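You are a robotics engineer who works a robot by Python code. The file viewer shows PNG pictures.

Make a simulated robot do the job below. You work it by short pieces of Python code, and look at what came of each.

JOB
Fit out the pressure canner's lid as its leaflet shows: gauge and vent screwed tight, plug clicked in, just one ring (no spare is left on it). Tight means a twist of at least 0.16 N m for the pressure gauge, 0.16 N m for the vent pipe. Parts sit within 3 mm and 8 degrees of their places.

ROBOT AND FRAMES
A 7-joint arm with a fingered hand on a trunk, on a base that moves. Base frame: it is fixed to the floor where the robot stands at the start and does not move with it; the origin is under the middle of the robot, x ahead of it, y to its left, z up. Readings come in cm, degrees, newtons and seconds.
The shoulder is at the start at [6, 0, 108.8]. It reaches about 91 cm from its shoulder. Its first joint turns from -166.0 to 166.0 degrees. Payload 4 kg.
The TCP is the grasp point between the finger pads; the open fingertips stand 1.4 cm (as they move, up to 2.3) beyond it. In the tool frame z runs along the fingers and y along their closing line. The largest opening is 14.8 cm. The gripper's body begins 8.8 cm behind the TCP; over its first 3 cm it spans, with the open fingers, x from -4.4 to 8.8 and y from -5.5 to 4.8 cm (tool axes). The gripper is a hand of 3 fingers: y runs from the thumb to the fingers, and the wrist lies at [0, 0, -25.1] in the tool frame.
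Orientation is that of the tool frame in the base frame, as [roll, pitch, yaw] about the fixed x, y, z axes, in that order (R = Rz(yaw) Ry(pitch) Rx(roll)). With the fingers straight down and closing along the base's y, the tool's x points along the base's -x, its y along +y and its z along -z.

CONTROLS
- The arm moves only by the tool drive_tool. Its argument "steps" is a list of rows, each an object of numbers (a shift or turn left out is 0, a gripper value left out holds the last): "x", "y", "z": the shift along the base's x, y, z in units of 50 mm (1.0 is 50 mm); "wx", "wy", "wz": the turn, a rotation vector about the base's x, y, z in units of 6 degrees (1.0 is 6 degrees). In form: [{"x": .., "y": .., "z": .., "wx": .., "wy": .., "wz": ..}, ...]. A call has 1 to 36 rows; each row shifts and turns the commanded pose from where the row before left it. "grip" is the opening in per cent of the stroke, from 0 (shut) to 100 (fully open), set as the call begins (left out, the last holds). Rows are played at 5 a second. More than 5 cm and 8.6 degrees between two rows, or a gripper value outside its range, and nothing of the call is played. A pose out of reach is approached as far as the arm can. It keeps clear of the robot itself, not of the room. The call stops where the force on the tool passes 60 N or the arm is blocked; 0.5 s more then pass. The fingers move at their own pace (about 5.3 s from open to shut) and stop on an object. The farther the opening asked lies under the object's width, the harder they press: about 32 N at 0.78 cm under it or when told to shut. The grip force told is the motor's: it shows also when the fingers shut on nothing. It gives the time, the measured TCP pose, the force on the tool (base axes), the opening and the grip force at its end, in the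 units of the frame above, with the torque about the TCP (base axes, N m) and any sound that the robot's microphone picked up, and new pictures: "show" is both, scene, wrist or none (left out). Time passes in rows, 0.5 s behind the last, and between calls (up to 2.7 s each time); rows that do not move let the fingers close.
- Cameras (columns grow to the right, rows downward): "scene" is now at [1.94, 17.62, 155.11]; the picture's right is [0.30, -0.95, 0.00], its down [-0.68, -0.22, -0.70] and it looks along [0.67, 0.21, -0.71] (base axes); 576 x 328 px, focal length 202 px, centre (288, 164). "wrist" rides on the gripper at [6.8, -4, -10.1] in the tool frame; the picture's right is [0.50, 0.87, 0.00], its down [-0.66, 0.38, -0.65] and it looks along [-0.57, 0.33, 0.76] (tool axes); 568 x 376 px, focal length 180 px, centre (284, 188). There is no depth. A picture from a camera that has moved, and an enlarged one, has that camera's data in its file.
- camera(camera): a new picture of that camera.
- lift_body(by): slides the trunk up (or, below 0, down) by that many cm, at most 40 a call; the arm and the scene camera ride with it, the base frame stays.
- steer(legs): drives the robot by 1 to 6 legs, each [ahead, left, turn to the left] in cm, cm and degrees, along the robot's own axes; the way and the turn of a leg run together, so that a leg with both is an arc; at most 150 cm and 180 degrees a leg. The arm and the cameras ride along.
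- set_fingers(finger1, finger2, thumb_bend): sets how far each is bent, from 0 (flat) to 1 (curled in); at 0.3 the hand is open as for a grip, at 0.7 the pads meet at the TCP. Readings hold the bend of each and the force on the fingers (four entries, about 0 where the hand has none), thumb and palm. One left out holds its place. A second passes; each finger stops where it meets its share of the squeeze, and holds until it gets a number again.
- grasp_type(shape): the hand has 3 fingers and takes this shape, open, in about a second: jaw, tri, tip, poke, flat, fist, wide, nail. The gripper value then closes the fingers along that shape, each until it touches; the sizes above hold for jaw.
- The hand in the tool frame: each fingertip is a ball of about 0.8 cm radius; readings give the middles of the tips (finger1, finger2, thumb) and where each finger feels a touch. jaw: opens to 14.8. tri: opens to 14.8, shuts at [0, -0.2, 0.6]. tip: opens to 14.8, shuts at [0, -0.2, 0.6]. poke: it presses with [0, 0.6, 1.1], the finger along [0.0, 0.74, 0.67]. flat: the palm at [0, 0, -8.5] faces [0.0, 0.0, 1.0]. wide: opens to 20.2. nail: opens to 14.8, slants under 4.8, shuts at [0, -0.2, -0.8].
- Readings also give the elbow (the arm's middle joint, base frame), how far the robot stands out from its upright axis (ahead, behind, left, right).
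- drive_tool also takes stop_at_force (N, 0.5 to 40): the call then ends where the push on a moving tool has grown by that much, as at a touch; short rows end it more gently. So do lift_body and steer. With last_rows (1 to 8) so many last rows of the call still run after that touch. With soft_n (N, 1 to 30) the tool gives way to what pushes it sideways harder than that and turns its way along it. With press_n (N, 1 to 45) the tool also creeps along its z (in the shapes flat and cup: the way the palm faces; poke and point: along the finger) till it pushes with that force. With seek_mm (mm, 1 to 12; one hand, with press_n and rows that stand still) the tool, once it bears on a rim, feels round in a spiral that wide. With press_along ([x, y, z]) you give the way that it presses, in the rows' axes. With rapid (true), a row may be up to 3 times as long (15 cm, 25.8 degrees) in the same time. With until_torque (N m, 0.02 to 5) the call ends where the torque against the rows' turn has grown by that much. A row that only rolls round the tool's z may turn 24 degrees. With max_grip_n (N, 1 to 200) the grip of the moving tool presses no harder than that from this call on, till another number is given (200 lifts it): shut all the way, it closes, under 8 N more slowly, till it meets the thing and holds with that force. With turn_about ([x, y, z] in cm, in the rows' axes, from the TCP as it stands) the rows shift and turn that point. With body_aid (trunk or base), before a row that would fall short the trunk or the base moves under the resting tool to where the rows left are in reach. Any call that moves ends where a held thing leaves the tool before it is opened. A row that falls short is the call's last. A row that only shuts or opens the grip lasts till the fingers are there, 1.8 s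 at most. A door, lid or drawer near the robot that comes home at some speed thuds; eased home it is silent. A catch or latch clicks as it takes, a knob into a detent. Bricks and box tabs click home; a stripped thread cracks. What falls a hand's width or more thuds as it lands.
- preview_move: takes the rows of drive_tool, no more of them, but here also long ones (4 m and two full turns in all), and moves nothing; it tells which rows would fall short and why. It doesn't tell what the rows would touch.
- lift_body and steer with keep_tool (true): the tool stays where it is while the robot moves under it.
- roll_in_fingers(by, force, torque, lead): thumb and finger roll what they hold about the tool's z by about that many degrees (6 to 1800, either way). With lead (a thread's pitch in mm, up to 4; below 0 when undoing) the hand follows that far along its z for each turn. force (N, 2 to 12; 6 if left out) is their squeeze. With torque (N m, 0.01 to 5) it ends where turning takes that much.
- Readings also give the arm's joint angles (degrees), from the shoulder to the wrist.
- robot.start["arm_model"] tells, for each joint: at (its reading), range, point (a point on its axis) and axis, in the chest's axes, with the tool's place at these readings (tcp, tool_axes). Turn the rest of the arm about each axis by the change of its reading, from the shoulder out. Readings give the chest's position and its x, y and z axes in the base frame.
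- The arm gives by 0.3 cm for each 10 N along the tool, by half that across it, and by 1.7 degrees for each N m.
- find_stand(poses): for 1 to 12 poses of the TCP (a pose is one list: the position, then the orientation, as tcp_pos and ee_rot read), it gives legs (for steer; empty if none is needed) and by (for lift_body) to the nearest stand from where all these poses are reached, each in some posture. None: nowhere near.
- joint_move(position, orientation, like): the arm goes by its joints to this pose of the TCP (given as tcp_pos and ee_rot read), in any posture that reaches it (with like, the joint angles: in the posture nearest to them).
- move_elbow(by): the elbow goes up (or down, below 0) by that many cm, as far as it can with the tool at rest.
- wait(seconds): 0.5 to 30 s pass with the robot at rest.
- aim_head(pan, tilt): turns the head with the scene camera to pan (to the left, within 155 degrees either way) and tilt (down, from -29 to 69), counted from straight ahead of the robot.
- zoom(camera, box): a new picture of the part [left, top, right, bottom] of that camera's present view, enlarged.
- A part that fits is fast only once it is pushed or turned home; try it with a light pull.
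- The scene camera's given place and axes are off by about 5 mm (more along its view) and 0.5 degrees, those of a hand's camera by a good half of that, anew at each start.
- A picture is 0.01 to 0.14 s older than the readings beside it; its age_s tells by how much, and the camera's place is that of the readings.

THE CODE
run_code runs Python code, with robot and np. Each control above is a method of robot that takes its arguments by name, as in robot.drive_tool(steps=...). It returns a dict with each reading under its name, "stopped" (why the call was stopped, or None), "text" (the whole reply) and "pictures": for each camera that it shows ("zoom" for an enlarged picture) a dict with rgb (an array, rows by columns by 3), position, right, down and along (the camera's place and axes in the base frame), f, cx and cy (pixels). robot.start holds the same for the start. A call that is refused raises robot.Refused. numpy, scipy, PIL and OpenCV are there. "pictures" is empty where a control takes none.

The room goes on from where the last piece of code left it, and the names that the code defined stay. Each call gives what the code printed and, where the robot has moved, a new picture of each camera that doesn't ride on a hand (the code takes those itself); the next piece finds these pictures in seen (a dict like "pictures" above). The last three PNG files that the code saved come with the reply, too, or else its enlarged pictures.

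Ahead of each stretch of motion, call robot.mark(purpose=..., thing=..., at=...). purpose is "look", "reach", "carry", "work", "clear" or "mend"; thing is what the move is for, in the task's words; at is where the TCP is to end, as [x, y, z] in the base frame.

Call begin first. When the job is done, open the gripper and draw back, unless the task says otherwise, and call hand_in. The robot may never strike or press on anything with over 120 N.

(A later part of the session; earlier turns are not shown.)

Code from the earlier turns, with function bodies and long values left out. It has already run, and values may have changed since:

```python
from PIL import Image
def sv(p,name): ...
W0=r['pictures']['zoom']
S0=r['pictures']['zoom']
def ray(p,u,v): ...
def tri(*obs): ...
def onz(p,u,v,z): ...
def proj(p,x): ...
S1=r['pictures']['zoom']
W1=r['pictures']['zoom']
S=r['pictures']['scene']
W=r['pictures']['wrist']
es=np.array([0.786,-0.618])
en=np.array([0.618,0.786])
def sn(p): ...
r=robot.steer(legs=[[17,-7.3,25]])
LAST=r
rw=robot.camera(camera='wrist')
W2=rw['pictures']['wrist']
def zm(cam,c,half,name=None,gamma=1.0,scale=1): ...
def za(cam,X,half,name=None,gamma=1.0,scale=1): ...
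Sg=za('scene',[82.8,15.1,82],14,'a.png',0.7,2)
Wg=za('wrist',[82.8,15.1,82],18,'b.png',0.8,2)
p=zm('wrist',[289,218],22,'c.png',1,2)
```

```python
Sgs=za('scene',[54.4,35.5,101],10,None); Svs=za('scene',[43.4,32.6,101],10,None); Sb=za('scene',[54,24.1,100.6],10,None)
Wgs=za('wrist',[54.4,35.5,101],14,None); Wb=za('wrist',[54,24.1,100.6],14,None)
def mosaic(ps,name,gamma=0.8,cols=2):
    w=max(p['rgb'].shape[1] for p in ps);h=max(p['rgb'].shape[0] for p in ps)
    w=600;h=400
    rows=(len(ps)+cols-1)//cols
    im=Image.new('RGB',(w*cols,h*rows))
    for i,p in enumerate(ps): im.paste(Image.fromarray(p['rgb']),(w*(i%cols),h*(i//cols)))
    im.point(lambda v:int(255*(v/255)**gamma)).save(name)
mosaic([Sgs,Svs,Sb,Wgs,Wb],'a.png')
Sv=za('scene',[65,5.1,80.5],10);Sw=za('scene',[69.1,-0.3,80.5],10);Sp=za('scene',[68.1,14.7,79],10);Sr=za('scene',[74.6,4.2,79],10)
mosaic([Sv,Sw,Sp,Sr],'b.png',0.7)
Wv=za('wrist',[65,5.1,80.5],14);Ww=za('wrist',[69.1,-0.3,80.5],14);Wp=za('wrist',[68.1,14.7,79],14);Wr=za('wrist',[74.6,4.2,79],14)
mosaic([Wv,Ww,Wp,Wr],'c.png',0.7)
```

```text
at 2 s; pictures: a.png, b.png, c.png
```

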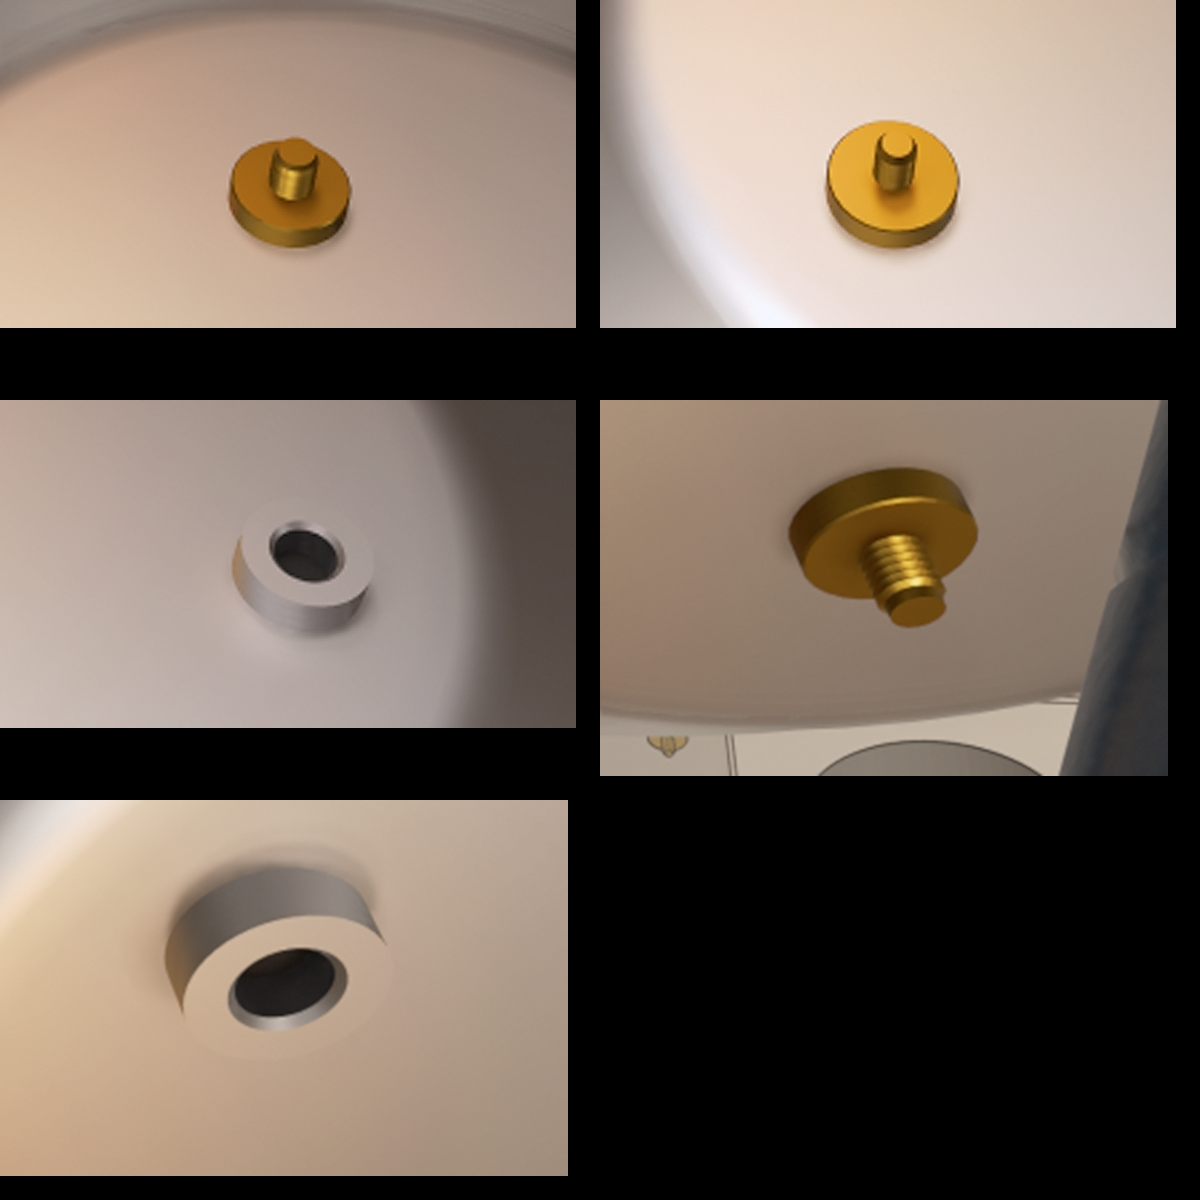

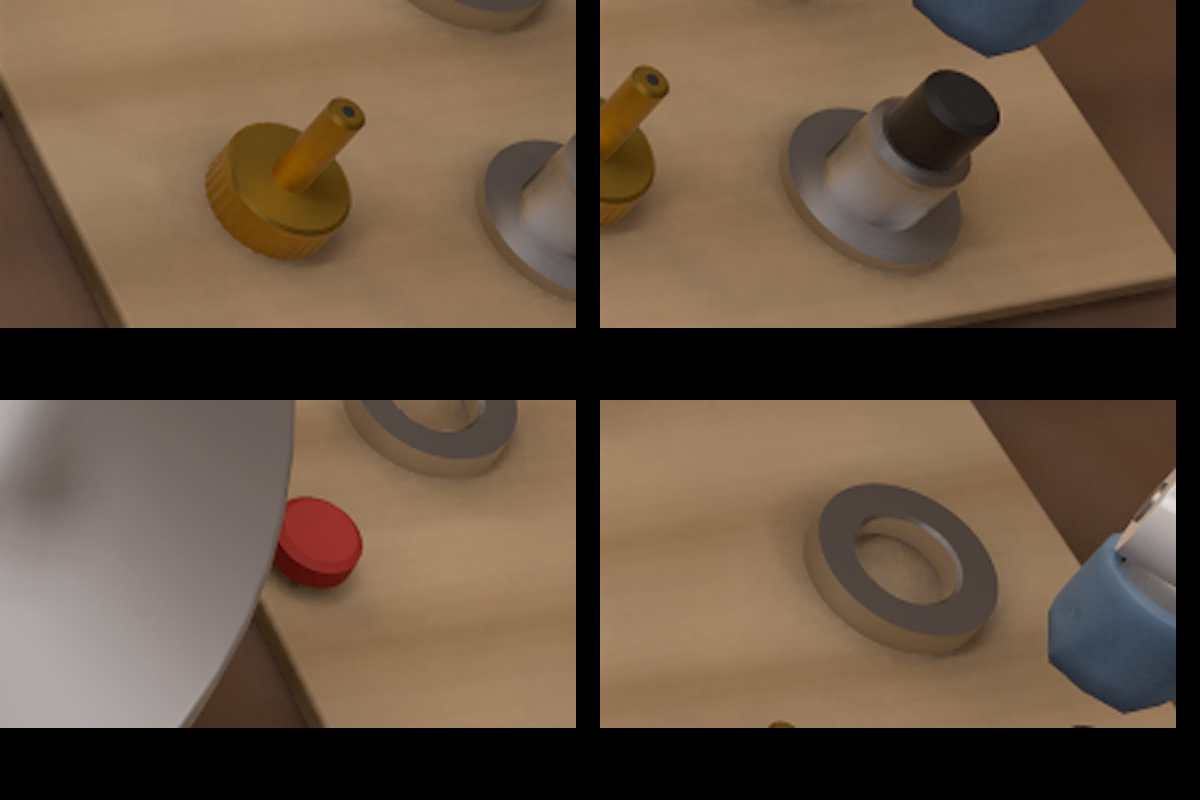

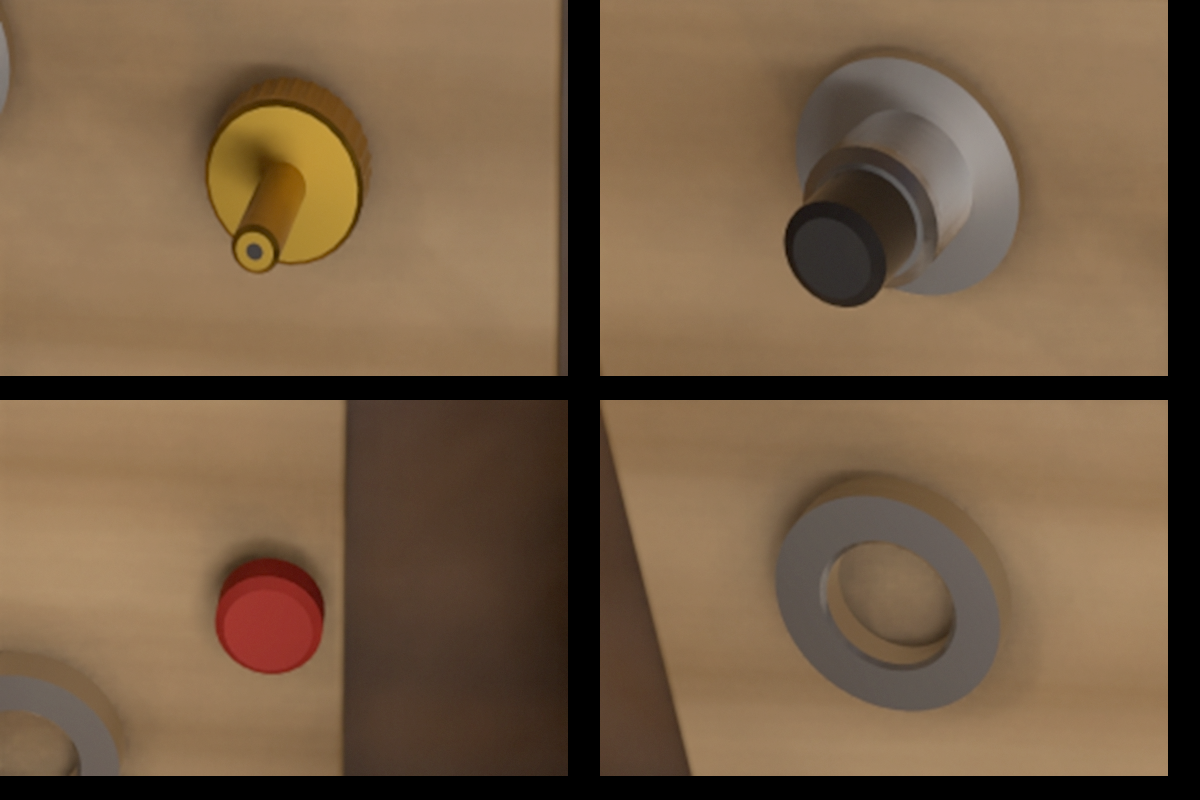

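```python
from scipy.spatial.transform import Rotation as Ro
from scipy.optimize import least_squares
import cv2
OBS=[]
def add(cam,pose,p,name,u,v,sig=1.5): OBS.append((cam,pose,{k:p[k] for k in p if k!='rgb'},name,u,v,sig))
for n,s,w in [('c1',(424,229),(102,116)),('vtop',(303.5,226.5),(284.5,154.5)),('wtop',(369,205),(188,166)),('r1',(310.5,178.5),(217,192.5)),('r2',(205,152.5),(326,237))]:
    add('s','s0',S0,n,*s,1.0); add('w','w0',W0,n,*w,1.0)
add('w','w0',W0,'plug',372.5,196.5,1.0)
add('s','s0',S1,'bush',389,128.5,1);add('w','w0',W1,'bush',300.5,120,1)
add('s','s0',S1,'gs',217,79.5,1);add('s','s0',S1,'vs',205,217.5,1)
add('s','s1',Sg,'dial',666/2,297/2);add('w','w1',Wg,'dial',514/2,389/2)
add('s','s1',Sg,'t0',540/2,368/2);add('w','w1',Wg,'t0',681/2,314/2)
add('s','s1',Sg,'t5',567/2,282/2);add('w','w1',Wg,'t5',678/2,440/2)
add('s','s1',Sg,'t10',719/2,213/2);add('w','w1',Wg,'t10',467/2,510/2)
add('s','s1',Sg,'t15',807/2,248/2);add('w','w1',Wg,'t15',314/2,427/2)
add('s','s1',Sg,'t20',719/2,342/2);add('w','w1',Wg,'t20',414/2,303/2)
add('s','s1',Sgs,'gs',296,151.5);add('w','w1',Wgs,'gs',318,210.5)
add('s','s1',Svs,'vs',297.5,143)
add('s','s1',Sb,'bush',307,151);add('w','w1',Wb,'bush',288,189)
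add('s','s1',Sv,'vtop',348,112);add('w','w1',Wv,'vtop',254.5,251.5)
add('s','s1',Sw,'wtop',363,101);add('w','w1',Ww,'wtop',232,257)
add('s','s1',Sp,'plug',322,132);add('w','w1',Wp,'plug',269,229)
add('s','s1',Sr,'r1',308,160);add('w','w1',Wr,'r1',288,203)
CAL={'s':np.zeros(6),'w':np.zeros(6)};PE={};PT={}
def corr(p,e):
    C=np.stack([p['right'],p['down'],p['along']],1).astype(float)
    U,_,Vt=np.linalg.svd(C);C=U@Vt
    C2=C@Ro.from_rotvec(np.radians(e[3:])).as_matrix()
    q=dict(p);q['position']=np.array(p['position'],float)+C@e[:3];q['right'],q['down'],q['along']=C2.T
    return q
PRI=[]
def BA(verbose=True):
    names=sorted({o[3] for o in OBS});poses=sorted({o[1] for o in OBS})
    X0=[]
    for n in names:
        ob=[(o[2],o[4],o[5]) for o in OBS if o[3]==n]
        X0.append(PT[n] if n in PT else tri(*ob)[0])
    x0=np.r_[np.zeros(12+6*len(poses)),np.ravel(X0)]
    k0=12+6*len(poses)
    def res(x):
        r=[x[0:6]/[.4,.4,.7,.4,.4,.4],x[6:12]/[.25,.25,.4,.25,.25,.25]]
        for i in range(len(poses)): r.append(x[12+6*i:18+6*i]/[.03,.03,.03,.05,.05,.05])
        for n,ax,val,sg in PRI: r.append([(x[k0+3*names.index(n)+ax]-val)/sg])
        for cam,pose,p,n,u,v,sg in OBS:
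            i=poses.index(pose);j=names.index(n)
            e=(x[0:6] if cam=='s' else x[6:12])+x[12+6*i:18+6*i]
            r.append((proj(corr(p,e),x[k0+3*j:k0+3*j+3])-[u,v])/sg)
        return np.concatenate(r)
    s=least_squares(res,x0,loss='soft_l1',f_scale=2);x=s.x
    sd=np.sqrt(np.diag(np.linalg.pinv(s.jac.T@s.jac)))
    CAL['s']=x[:6];CAL['w']=x[6:12]
    for i,n in enumerate(poses): PE[n]=x[12+6*i:18+6*i]
    for j,n in enumerate(names):
        PT[n]=x[k0+3*j:k0+3*j+3]
        if verbose: print(n,PT[n].round(2),sd[k0+3*j:k0+3*j+3].round(2))
    print('scene',x[:6].round(2),sd[:6].round(2));print('wrist',x[6:12].round(2),sd[6:12].round(2))
    rr=s.fun[-2*len(OBS):].reshape(-1,2);print('rms',np.sqrt((rr**2).mean()).round(2),[(o[1],o[3],r_.round(1)) for o,r_ in zip(OBS,rr) if np.abs(r_).max()>2])
BA()
```

```text
bush [ 54.21  24.34 100.62] [0.22 0.19 0.34]
c1 [73.29 -6.27 77.06] [0.47 0.32 0.52]
dial [83.22 14.66 82.87] [0.46 0.27 0.47]
gs [ 54.33  35.63 101.49] [0.23 0.2  0.36]
plug [69.07 15.23 78.92] [0.34 0.24 0.45]
r1 [75.38  4.54 78.13] [0.4  0.28 0.46]
r2 [75.58 14.8  78.28] [0.44 0.27 0.51]
t0 [81.73 15.76 81.12] [0.45 0.27 0.48]
t10 [83.19 14.66 85.45] [0.45 0.27 0.45]
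t15 [85.05 13.17 83.92] [0.48 0.28 0.47]
t20 [84.61 13.53 81.1 ] [0.48 0.28 0.5 ]
t5 [81.32 16.1  83.88] [0.43 0.27 0.46]
vs [ 43.56  32.78 101.25] [0.3  0.2  0.51]
vtop [65.77  5.42 82.07] [0.32 0.25 0.41]
wtop [ 7.013e+01 -4.000e-02  8.208e+01] [0.35 0.28 0.42]
scene [ 0.16 -0.01  0.65 -0.08 -0.29  0.14] [0.27 0.24 0.38 0.16 0.22 0.21]
wrist [-0.05  0.07 -0.01 -0.13 -0.12  0.07] [0.24 0.21 0.29 0.15 0.2  0.19]
rms 0.37 [('w0', 'plug', array([0.2, 2.1]))]
at 2 s; pictures: none, as the robot has not moved
```

```python
np.set_printoptions(suppress=True,precision=3)
def Rof(ydir): return Ro.from_euler('xyz',[180,0,ydir+90],degrees=True)
CMD={'p':np.array([56.5,5.3,112.75]),'y':114.9}
KEYS=['time','tcp_pos','ee_rot','contact_force','moment','width','grasp_force','finger forces','fingertips','joint angles','stopped']
def show(r,full=False):
    skip=('elbow','trunk travel','robot x','stands out','chest','head pan','shape')
    print(' | '.join(l for l in r['text'].split('\n') if full or not l.startswith(skip)))
def path_rows(pts,dy=0,step=3.5,rstep=8.0,nmin=2,yspan=(0,1)):
    P=np.array(pts,float)
    t=np.linspace(0,1,400)
    Q=np.repeat(P[None],400,0)
    while Q.shape[1]>1: Q=Q[:,:-1]*(1-t)[:,None,None]+Q[:,1:]*t[:,None,None]
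    Q=Q[:,0];L=np.r_[0,np.cumsum(np.linalg.norm(np.diff(Q,axis=0),axis=1))]+1e-9*t
    for n in range(nmin,200):
        w=np.minimum(1,np.minimum(np.arange(n)+0.7,np.arange(n)[::-1]+0.7)/2.5);s=np.r_[0,np.cumsum(w)]/w.sum()
        X=np.stack([np.interp(s*L[-1],L,Q[:,k]) for k in range(3)],1)
        Y=dy*np.clip((s-yspan[0])/(yspan[1]-yspan[0]),0,1)
        if np.linalg.norm(np.diff(X,axis=0),axis=1).max()<=step and np.abs(np.diff(Y)).max()<=rstep: break
    return [dict(x=float(d[0]/5),y=float(d[1]/5),z=float(d[2]/5),wz=float(a/6)) for d,a in zip(np.diff(X,axis=0),np.diff(Y))]
def go(p,y=None,via=(),step=3.5,rstep=8.0,nmin=2,yspan=(0,1),preview=False,hold=0,**kw):
    global LAST
    y=CMD['y'] if y is None else y
    rows=path_rows([CMD['p'],*via,p],y-CMD['y'],step,rstep,nmin,yspan)+[{'x':0}]*hold
    if preview: print(len(rows),robot.preview_move(steps=rows)['text']);return
    r=robot.drive_tool(steps=rows,**kw);LAST=r
    CMD['p']=np.array(p,float);CMD['y']=y
    show(r)
    if r['stopped']: print('STOPPED',r['stopped']); sync(r)
    return r
def ydir_of(r,near):
    y=r['ee_rot'][2]-90
    return y+360*round((near-y)/360)
def sync(r):
    CMD['p']=np.array(r['tcp_pos'],float);CMD['y']=ydir_of(r,CMD['y'])
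tgt=[84.3,16.0,90]
go(tgt,51.8,via=[[83,15,108]],preview=True)
print(robot.preview_move(steps=[dict(x=(84.3-56.5)/5,y=(16-5.3)/5,z=(83.3-112.75)/5,wz=-63.1/6)])['text'])
```

```text
14 every row is in reach
fingertips at the last pose, as now bent (base frame): [[81.3, 23.6, 89.4], [92.4, 14.9, 89.4], [79.3, 9.6, 89.4]]
every row is in reach
fingertips at the last pose, as now bent (base frame): [[81.3, 23.6, 82.7], [92.4, 14.9, 82.7], [79.3, 9.6, 82.7]]
at 2 s; pictures: scene
```

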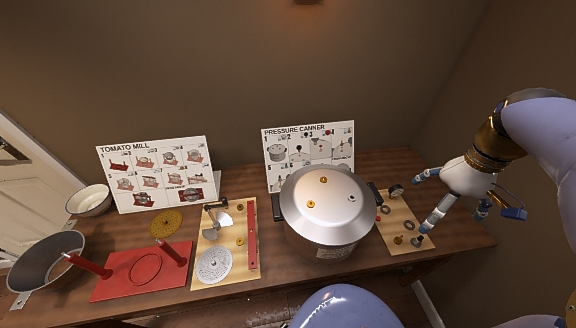

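```python
robot.mark(purpose='reach',thing='pressure gauge',at=[84.3,16.0,83.5])
r=go(tgt,51.8,via=[[83,15,108]],grip=48)
def wr(name='a.png',gamma=0.85):
    p=robot.camera(camera='wrist')['pictures']['wrist']
    if name: Image.fromarray(p['rgb']).resize((1136,752),Image.LANCZOS).point(lambda v:int(255*(v/255)**gamma)).save(name)
    return p
W3=wr()
Sg2=za('scene',[84,15.5,86],22,'b.png',0.7,2)
Wg2=za('wrist',[83.6,15.2,83],60,'c.png',0.7,2)
print(W3['position'],W3['right'],W3['along'],Sg2['position'])
```

```text
time: 5.0 | tcp_pos: [84.32, 16.05, 89.98] | ee_rot: [179.9, -0.3, 142.1] | contact_force: [-0.5, 0.0, 0.2] | moment: [0.02, -0.03, 0.03] | width: 7.08 | grasp_force: 0.0 | bend: [0.51, 0.51, 0.51] | finger forces: [0.1, 0.0, 0.0, 0.0, 0.0, 0.0] | fingertips: [[3.74, 2.22, 0.58], [-3.67, 2.21, 0.6], [-0.03, -4.3, 0.6]] | joint angles: [6.6, 62.0, -7.6, 46.1, 7.3, 72.4, -39.5] | joints allow a turn about the tool's z of: [220.0, -140.0]
[76.68 17.12 99.98] [0.139 0.99  0.003] [ 0.645 -0.088 -0.759] [ 12.24  13.42 155.11]
at 5 s; pictures: scene, a.png, b.png, c.png
```

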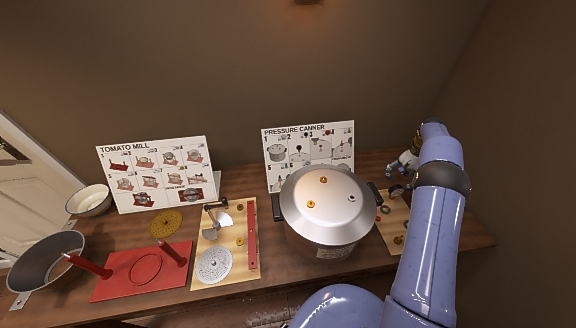

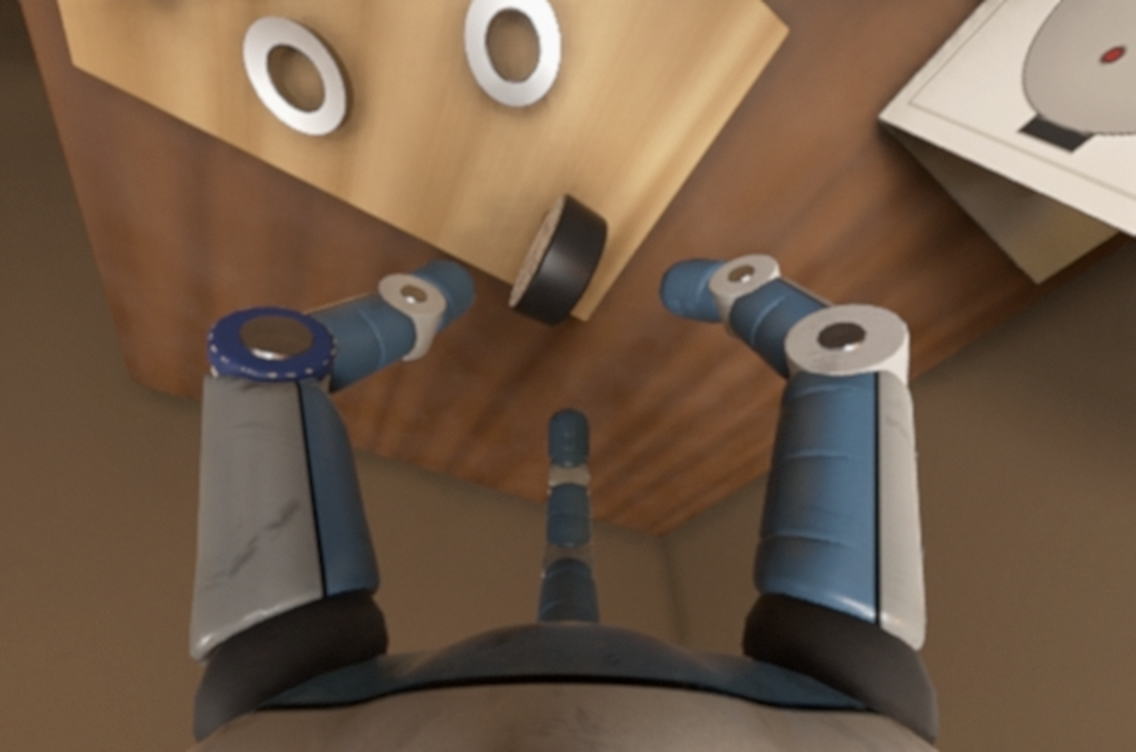

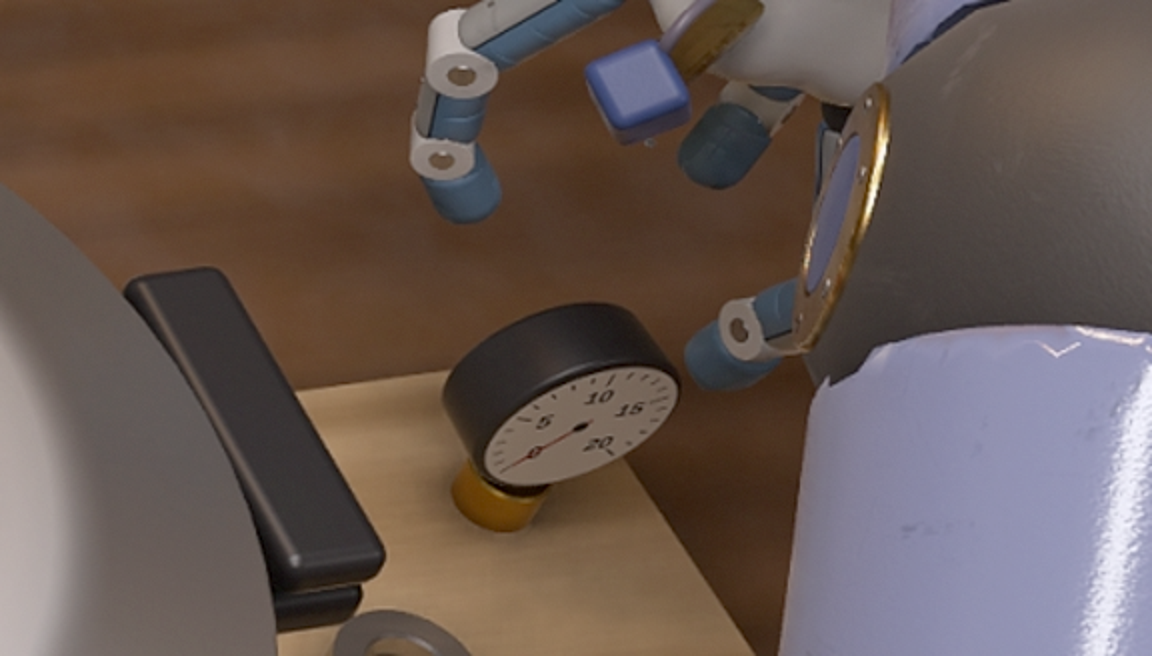

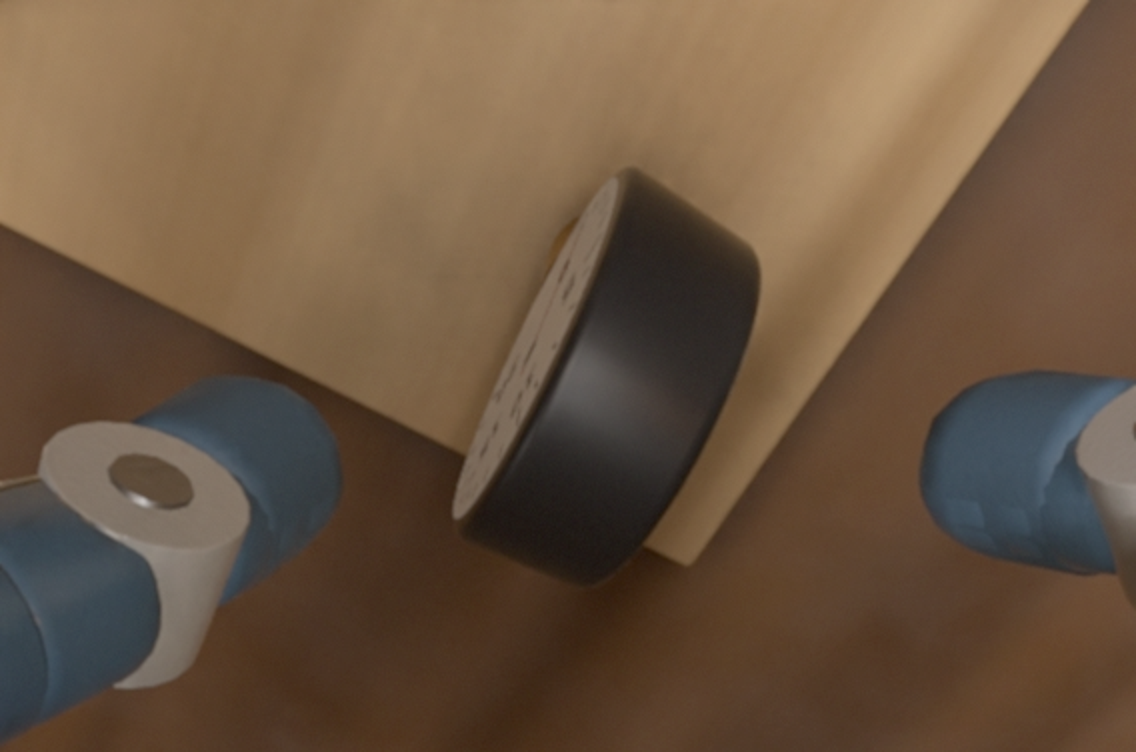

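```python
from scipy.ndimage import map_coordinates, gaussian_filter
def projN(p,X):
    d=np.asarray(X,float)-p['position'];z=d@p['along']
    return np.stack([p['cx']+p['f']*(d@p['right'])/z,p['cy']+p['f']*(d@p['down'])/z],-1)
def fitc(p,c,rad,win=0.12,arc=(0,360),it=4,ax=((1,0,0),(0,1,0)),fixr=False,sg=1.2):
    im=gaussian_filter(p['rgb'].astype(float),(sg,sg,0));c=np.array(c,float);A,B=np.array(ax,float)
    for k in range(it):
        th=np.radians(np.linspace(arc[0],arc[1],90));w=win*(0.7**k);rr=rad+np.linspace(-w,w,41)
        X=c+rr[None,:,None]*(np.cos(th)[:,None,None]*A+np.sin(th)[:,None,None]*B)
        uv=projN(p,X)-0.5
        v=np.stack([map_coordinates(im[...,ch],[uv[...,1],uv[...,0]],order=1,mode='nearest') for ch in range(3)],-1)
        g=np.linalg.norm(np.gradient(gaussian_filter(v,(0,1.5,0)),axis=1),axis=2);j=g.argmax(1);ok=(j>0)&(j<40)
        P=np.stack([rr[j]*np.cos(th),rr[j]*np.sin(th)],1)[ok]
        s=least_squares(lambda x:np.r_[np.linalg.norm(P-x[:2],axis=1)-x[2],(x[2]-rad)*(1000 if fixr else 0)],[0,0,rad],loss='cauchy',f_scale=0.012)
        c=c+s.x[0]*A+s.x[1]*B;rad=s.x[2]
    return c,rad,float(np.median(np.abs(s.fun)))
def circ(c,rad,ax=((1,0,0),(0,1,0))):
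    th=np.linspace(0,2*np.pi,73);A,B=np.array(ax,float);return np.array(c,float)+rad*(np.cos(th)[:,None]*A+np.sin(th)[:,None]*B)
def over(p,curves,name=None,scale=2,gamma=0.75):
    im=cv2.resize((255*(p['rgb']/255)**gamma).astype(np.uint8),None,fx=scale,fy=scale,interpolation=cv2.INTER_CUBIC)
    cols=[(0,255,0),(0,255,255),(255,0,255),(255,255,0),(255,80,80),(80,160,255)]
    for i,cv in enumerate(curves):
        for u,v in projN(p,np.atleast_2d(cv))*scale-0.5:
            if abs(u)<1e4 and abs(v)<1e4: cv2.circle(im,(int(round(u*16)),int(round(v*16))),14,cols[i%6],-1,cv2.LINE_AA,4)
    if name: Image.fromarray(im).save(name)
    return {'rgb':im}
def cw(p): return corr(p,CAL['w'])
def cs(p): return corr(p,CAL['s']+PE.get('s1',0))
Wr1=zm('wrist',[148,40],40);Wr2=zm('wrist',[256,36],36);Wl=zm('wrist',[500,45],45)
outs=[]
for nm,p_,c0 in (('r1',Wr1,onz(W3,148,38.5,78.1)),('r2',Wr2,onz(W3,256,23,78.1)),('r1',Wr,onz(Wr,288,203,78.1)),('r1',Sr,onz(Sr,308,160,78.1))):
    c,rad,e=fitc(p_,c0,1.3,0.2);print(nm,c,rad,e);outs.append(over(p_,[circ(c,rad),circ(c,2.15)],scale=1))
mosaic(outs+[Wl],'a.png',1)
print(PT['r1'],PT['r2'])
print(onz(W3,394.5,15,77.2),onz(W3,293,160.5,77.2),onz(W3,36.5,32.5,77.2))
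```

```text
r1 [75.393  4.501 78.1  ] 1.26950958814383 0.00048665114130663767
r2 [75.689 14.822 78.1  ] 1.2718595290345818 0.000519637199134726
r1 [75.152  4.612 78.1  ] 1.201262404156328 0.011372798192988975
r1 [75.981  3.819 78.1  ] 1.2952504340905835 0.00702918658316487
[75.378  4.544 78.135] [75.584 14.799 78.279]
[76.83 27.37 77.2 ] [90.95 16.52 77.2 ] [73.35 -6.2  77.2 ]
at 5 s; pictures: a.png
```

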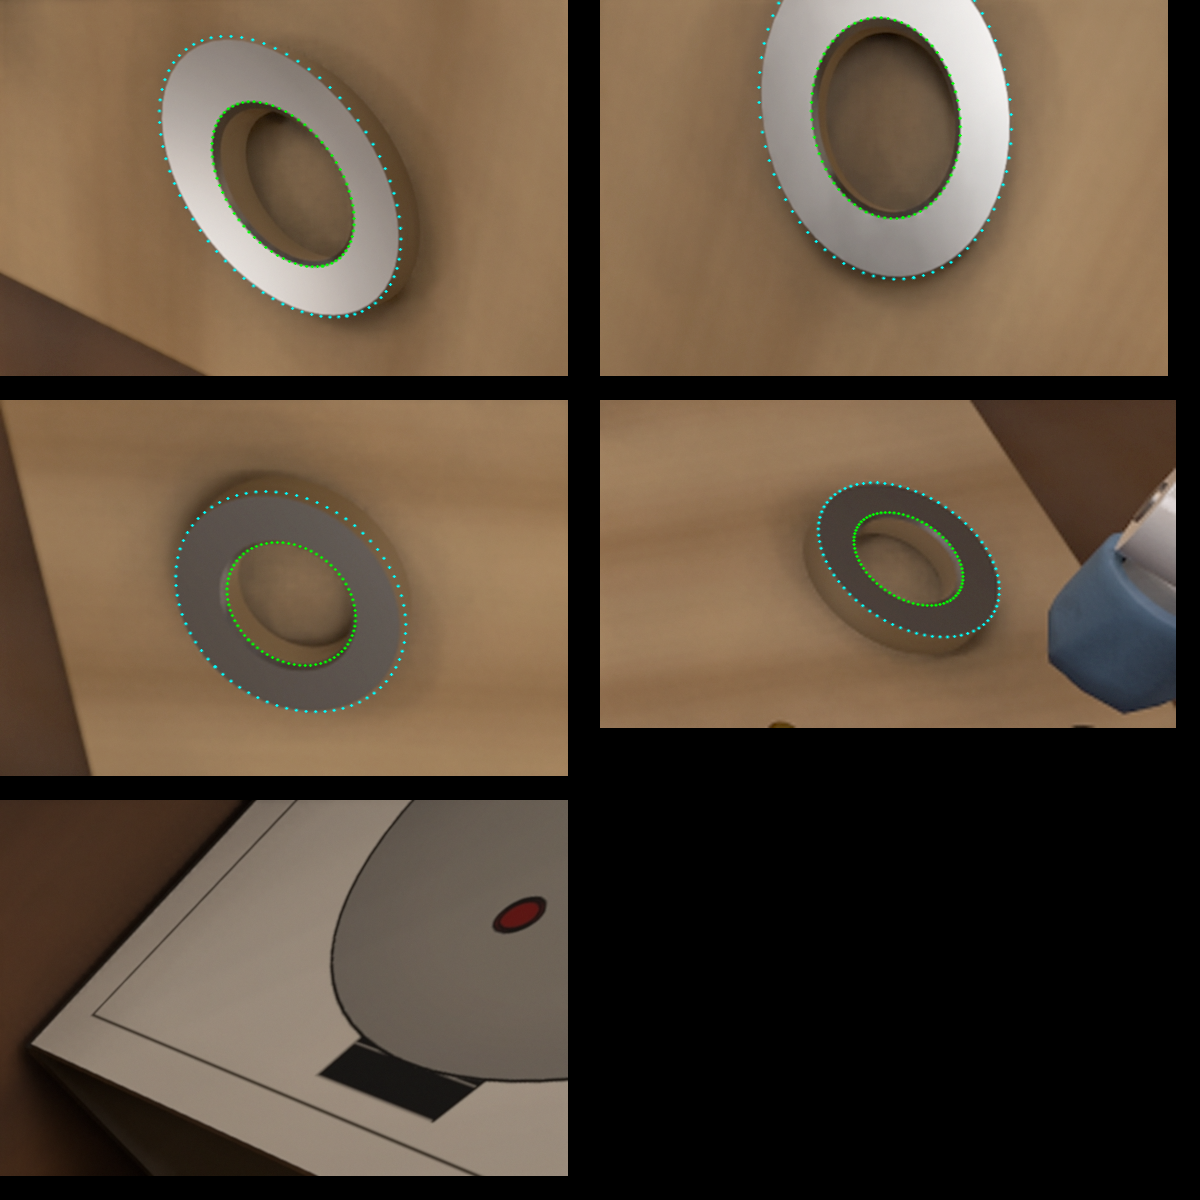

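```python
add('w','w3',Wr1,'r1',*proj(Wr1,[75.393,4.501,78.1]),0.7);add('w','w3',Wr2,'r2',*proj(Wr2,[75.689,14.822,78.1]),0.7)
add('w','w3',Wg2,'dial',530.5/2,352/2,0.7)
add('w','w3',Wl,'ldot',519.5,115,1);add('w','w1',p,'ldot',494.5/2,311/2,1)
add('w','w3',Wl,'lcor',93,215,1);add('w','w1',p,'lcor',339/2,73/2,1)
add('w','w3',W3,'c1',36.5,32.5,1)
BA()
def gauge_model(face,ang,t=2.2,R=3.0,h=5.7):
    n=np.array([np.cos(np.radians(ang)),np.sin(np.radians(ang)),0]);a=np.array([n[1],-n[0],0]);ax=(a,(0,0,1));face=np.array(face)
    c=face+n*t/2
    return [circ(face,2.8,ax),circ(face+n*0.15,R,ax),circ(face+n*(t-0.15),R,ax),circ(c-[0,0,h],1.2),circ(c-[0,0,h-1.7],1.2)]
m=gauge_model(PT['dial'],51.8)
over(corr(Wg2,CAL['w']+PE['w3']),m,'a.png');over(corr(Wg,CAL['w']+PE['w1']),m,'b.png')
tips=np.array(LAST['tcp_pos'])+Ro.from_euler('xyz',LAST['ee_rot'],degrees=True).apply(LAST['fingertips'])
over(cs(Sg2),m+[circ(t,0.8,(Sg2['right'],Sg2['down'])) for t in tips],'c.png');
```

```text
bush [ 54.2   24.25 100.57] [0.11 0.11 0.29]
c1 [73.17 -6.42 77.02] [0.1  0.1  0.29]
dial [83.25 14.52 82.7 ] [0.11 0.1  0.3 ]
gs [ 54.35  35.57 101.42] [0.12 0.13 0.29]
lcor [80.53 34.04 77.16] [0.12 0.18 0.32]
ldot [79.34 37.97 81.47] [0.13 0.19 0.31]
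plug [69.03 15.11 78.82] [0.11 0.1  0.31]
r1 [75.31  4.39 78.05] [0.09 0.08 0.28]
r2 [75.65 14.75 78.05] [0.1 0.1 0.3]
t0 [81.73 15.62 80.97] [0.18 0.12 0.34]
t10 [83.2  14.52 85.31] [0.18 0.11 0.33]
t15 [85.05 13.02 83.77] [0.2  0.11 0.35]
t20 [84.61 13.38 80.94] [0.2  0.11 0.36]
t5 [81.32 15.96 83.74] [0.17 0.11 0.33]
vs [ 43.54  32.72 101.24] [0.27 0.16 0.48]
vtop [65.71  5.28 81.99] [0.1  0.08 0.29]
wtop [70.06 -0.19 82.  ] [0.11 0.08 0.3 ]
scene [ 0.19 -0.09  0.56 -0.17 -0.28  0.23] [0.26 0.23 0.3  0.12 0.17 0.17]
wrist [-0.07  0.01 -0.06 -0.04 -0.16  0.19] [0.14 0.18 0.23 0.08 0.14 0.14]
rms 0.35 []
at 5 s; pictures: a.png, b.png, c.png
```

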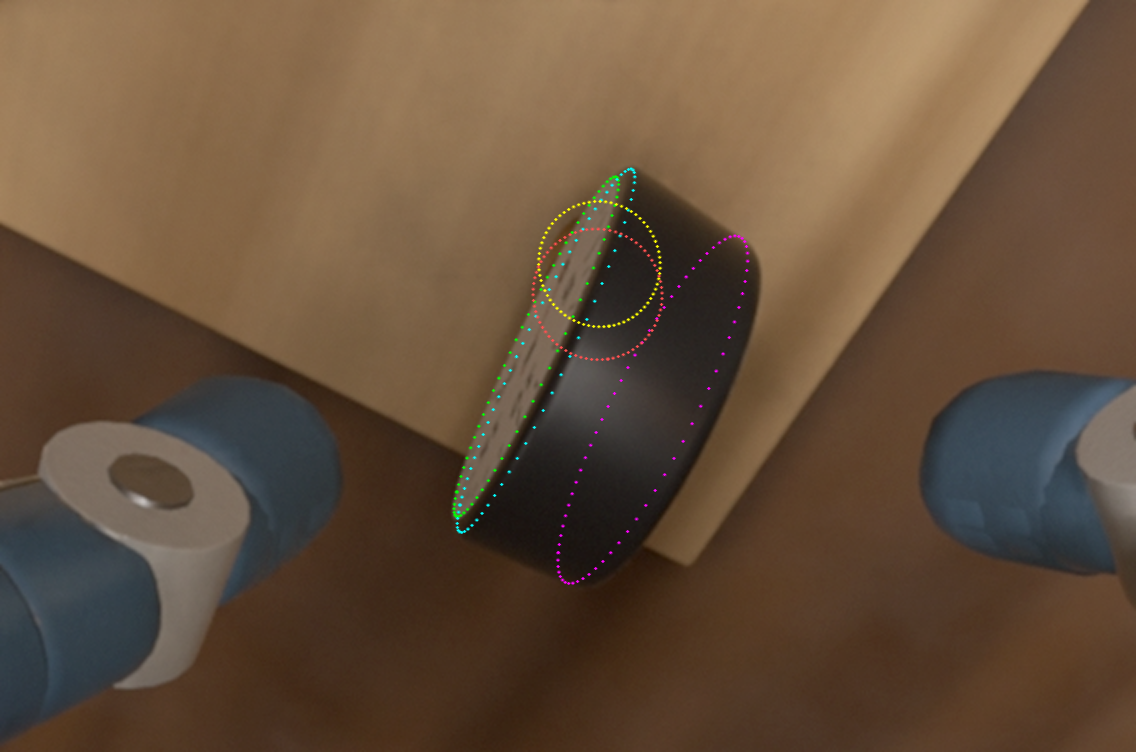

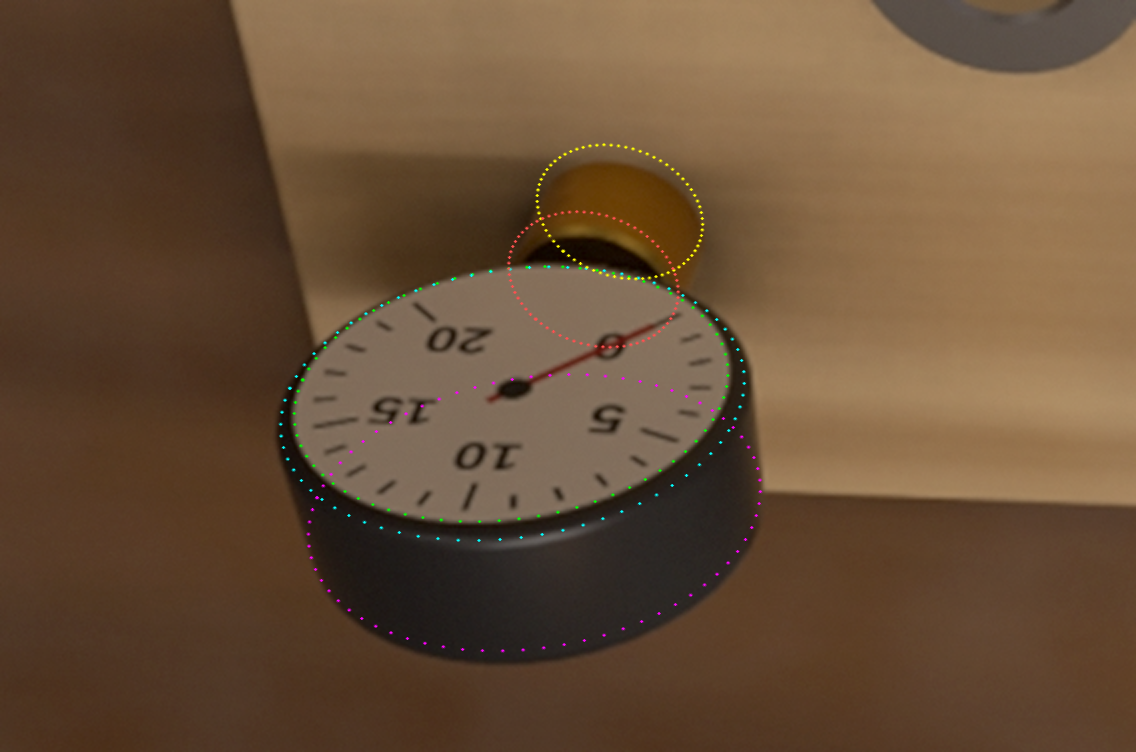

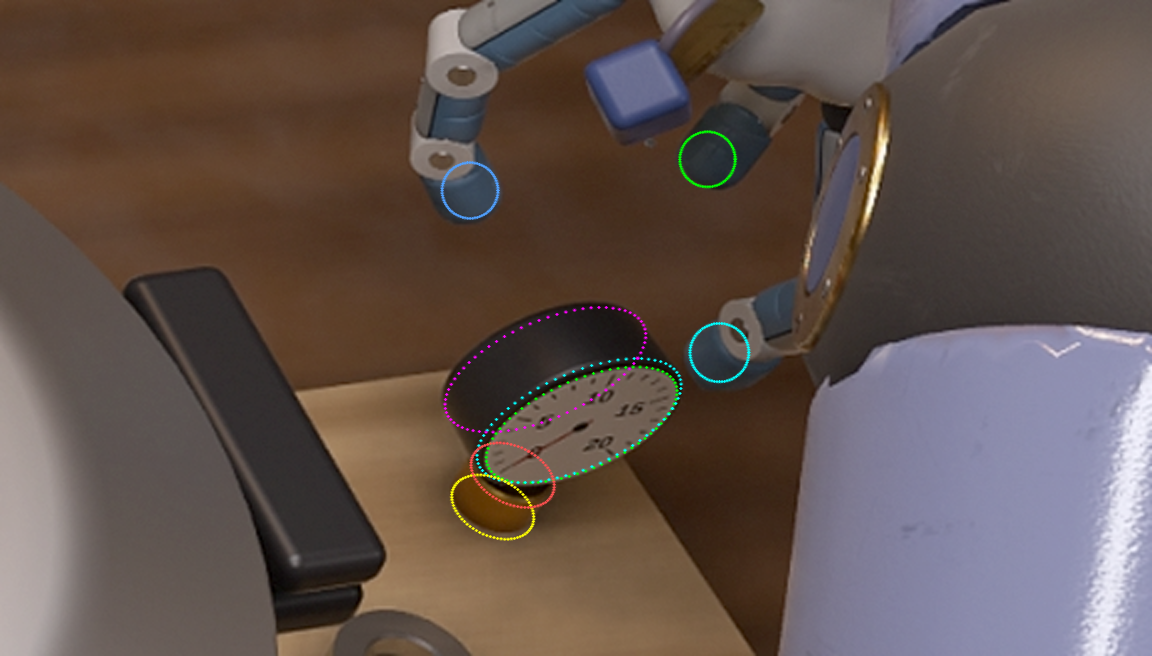

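```python
m=gauge_model(PT['dial'],51.8,t=2.5,h=5.55)
over(corr(Wg2,CAL['w']+PE['w3']),m,'a.png');over(corr(Wg,CAL['w']+PE['w1']),m,'b.png');over(cs(Sg),m,'c.png');
print(PE)
```

```text
{'s0': array([ 0.01 ,  0.004, -0.004, -0.025,  0.043,  0.002]), 's1': array([-0.009, -0.005,  0.004,  0.023, -0.049,  0.001]), 'w0': array([ 0.002,  0.005, -0.001, -0.035,  0.002, -0.014]), 'w1': array([-0.004, -0.006,  0.003,  0.032, -0.015,  0.012]), 'w3': array([ 0.001,  0.   , -0.002,  0.001,  0.007,  0.009])}
at 5 s; pictures: a.png, b.png, c.png
```

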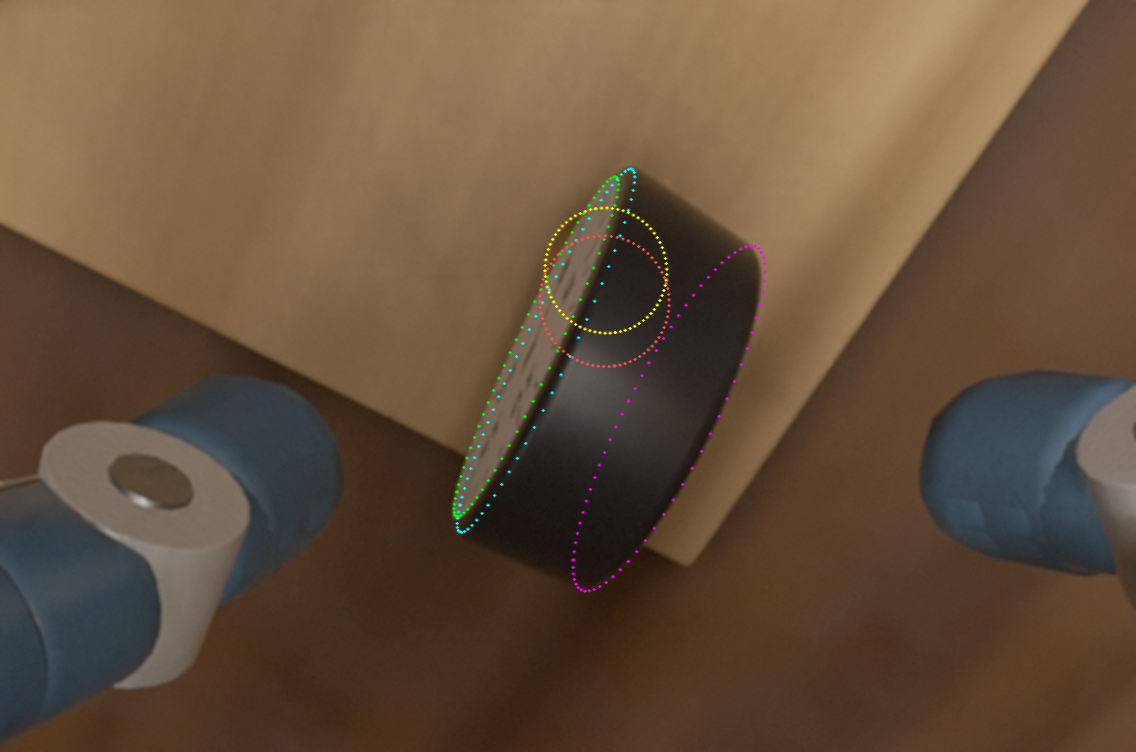

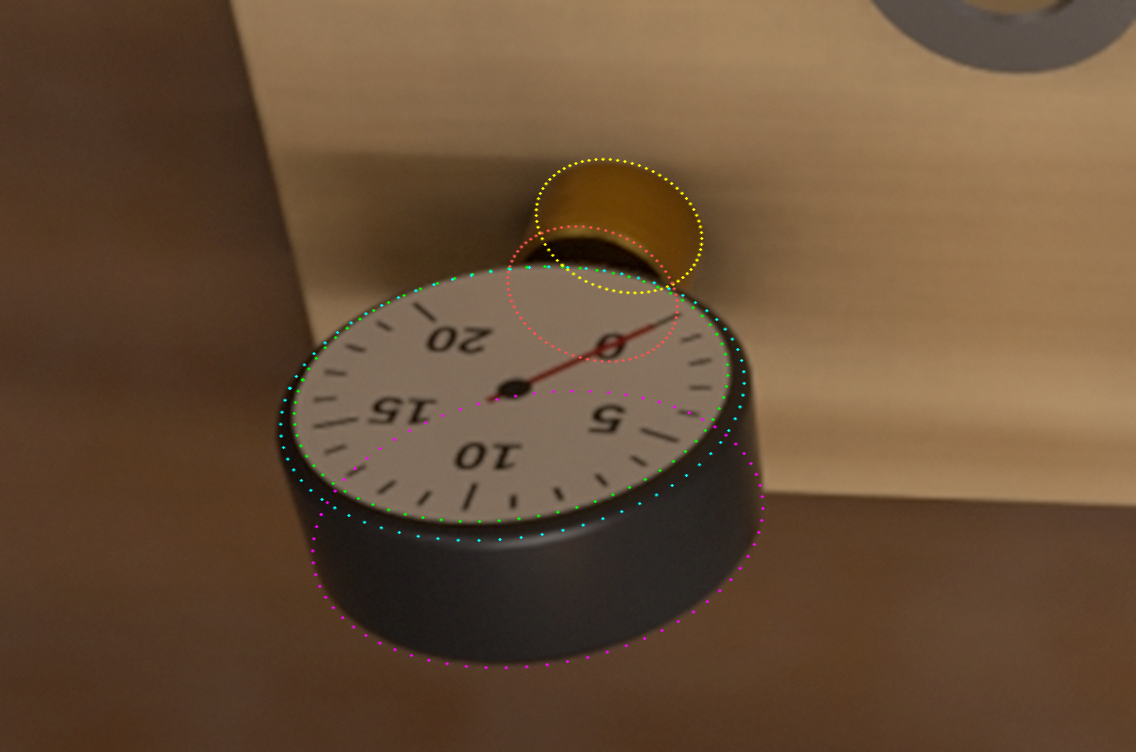

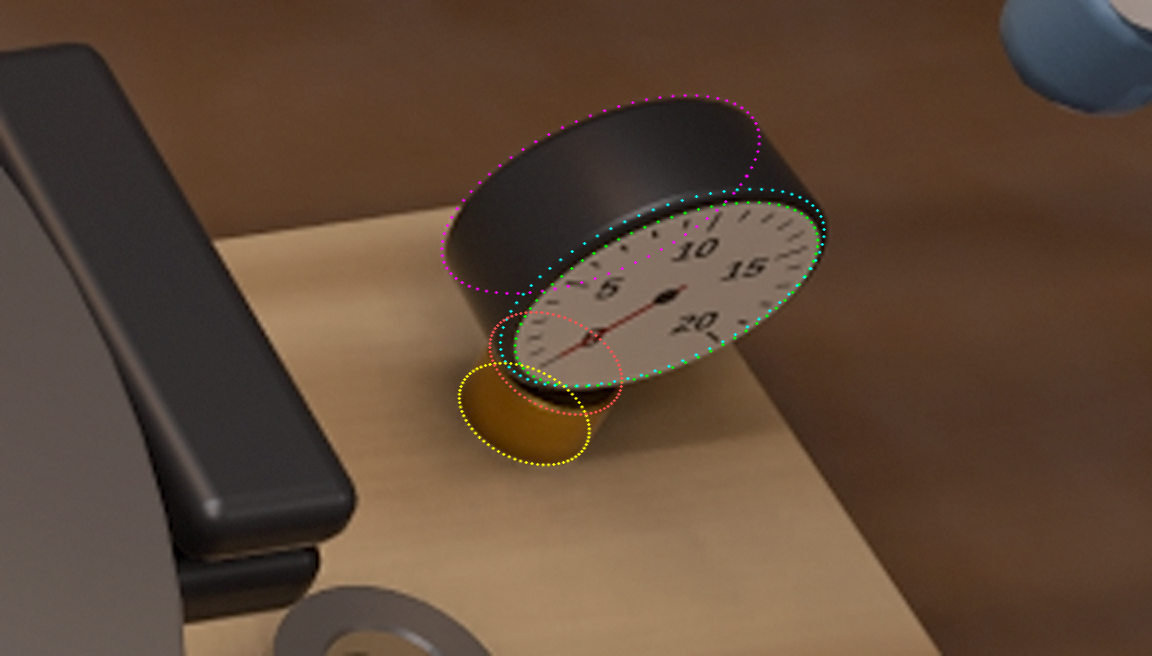

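```python
r=go([84.40,15.97,83.3],grip=38,step=2.0)
r=robot.drive_tool(steps=[{'x':0}]*3,grip=0,max_grip_n=20);LAST=r;show(r)
W4=wr()
Sg3=za('scene',[84,15.5,82],18,'b.png',0.7,2)
```

```text
time: 6.4 | tcp_pos: [84.46, 15.99, 83.2] | ee_rot: [179.8, -0.3, 142.1] | contact_force: [0.3, 0.0, -0.2] | moment: [0.01, 0.01, 0.0] | width: 5.63 | grasp_force: 0.1 | bend: [0.55, 0.55, 0.55] | finger forces: [0.1, 0.0, 0.0, 0.1, 0.1, 0.0] | fingertips: [[3.12, 1.69, 0.63], [-3.13, 1.81, 0.58], [0.02, -3.56, 0.61]] | joint angles: [6.9, 67.4, -7.0, 47.3, 7.4, 65.7, -39.8] | joints allow a turn about the tool's z of: [230.0, -150.0]
time: 8.9 | tcp_pos: [84.46, 16.02, 83.2] | ee_rot: [179.8, -0.3, 142.1] | contact_force: [-0.1, 0.6, -0.2] | mean force: [0.02, -0.1, 0.03] | moment: [-0.04, 0.0, -0.03] | width: 2.69 | grasp_force: 20.0 | bend: [0.71, 0.7, 0.62] | finger forces: [13.7, 11.0, 0.1, 0.0, 23.9, 0.1] | fingertips: [[0.58, 0.91, 0.08], [-0.79, 0.99, 0.12], [-0.05, -2.36, 0.65]] | touch: [[0.66, 0.47, 0.53], [-0.83, 0.48, 0.45], [-0.04, -1.86, 0.55]] | joint angles: [6.9, 67.4, -7.0, 47.3, 7.4, 65.6, -39.8] | joints allow a turn about the tool's z of: [230.0, -150.0]
at 9 s; pictures: scene, a.png, b.png
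```

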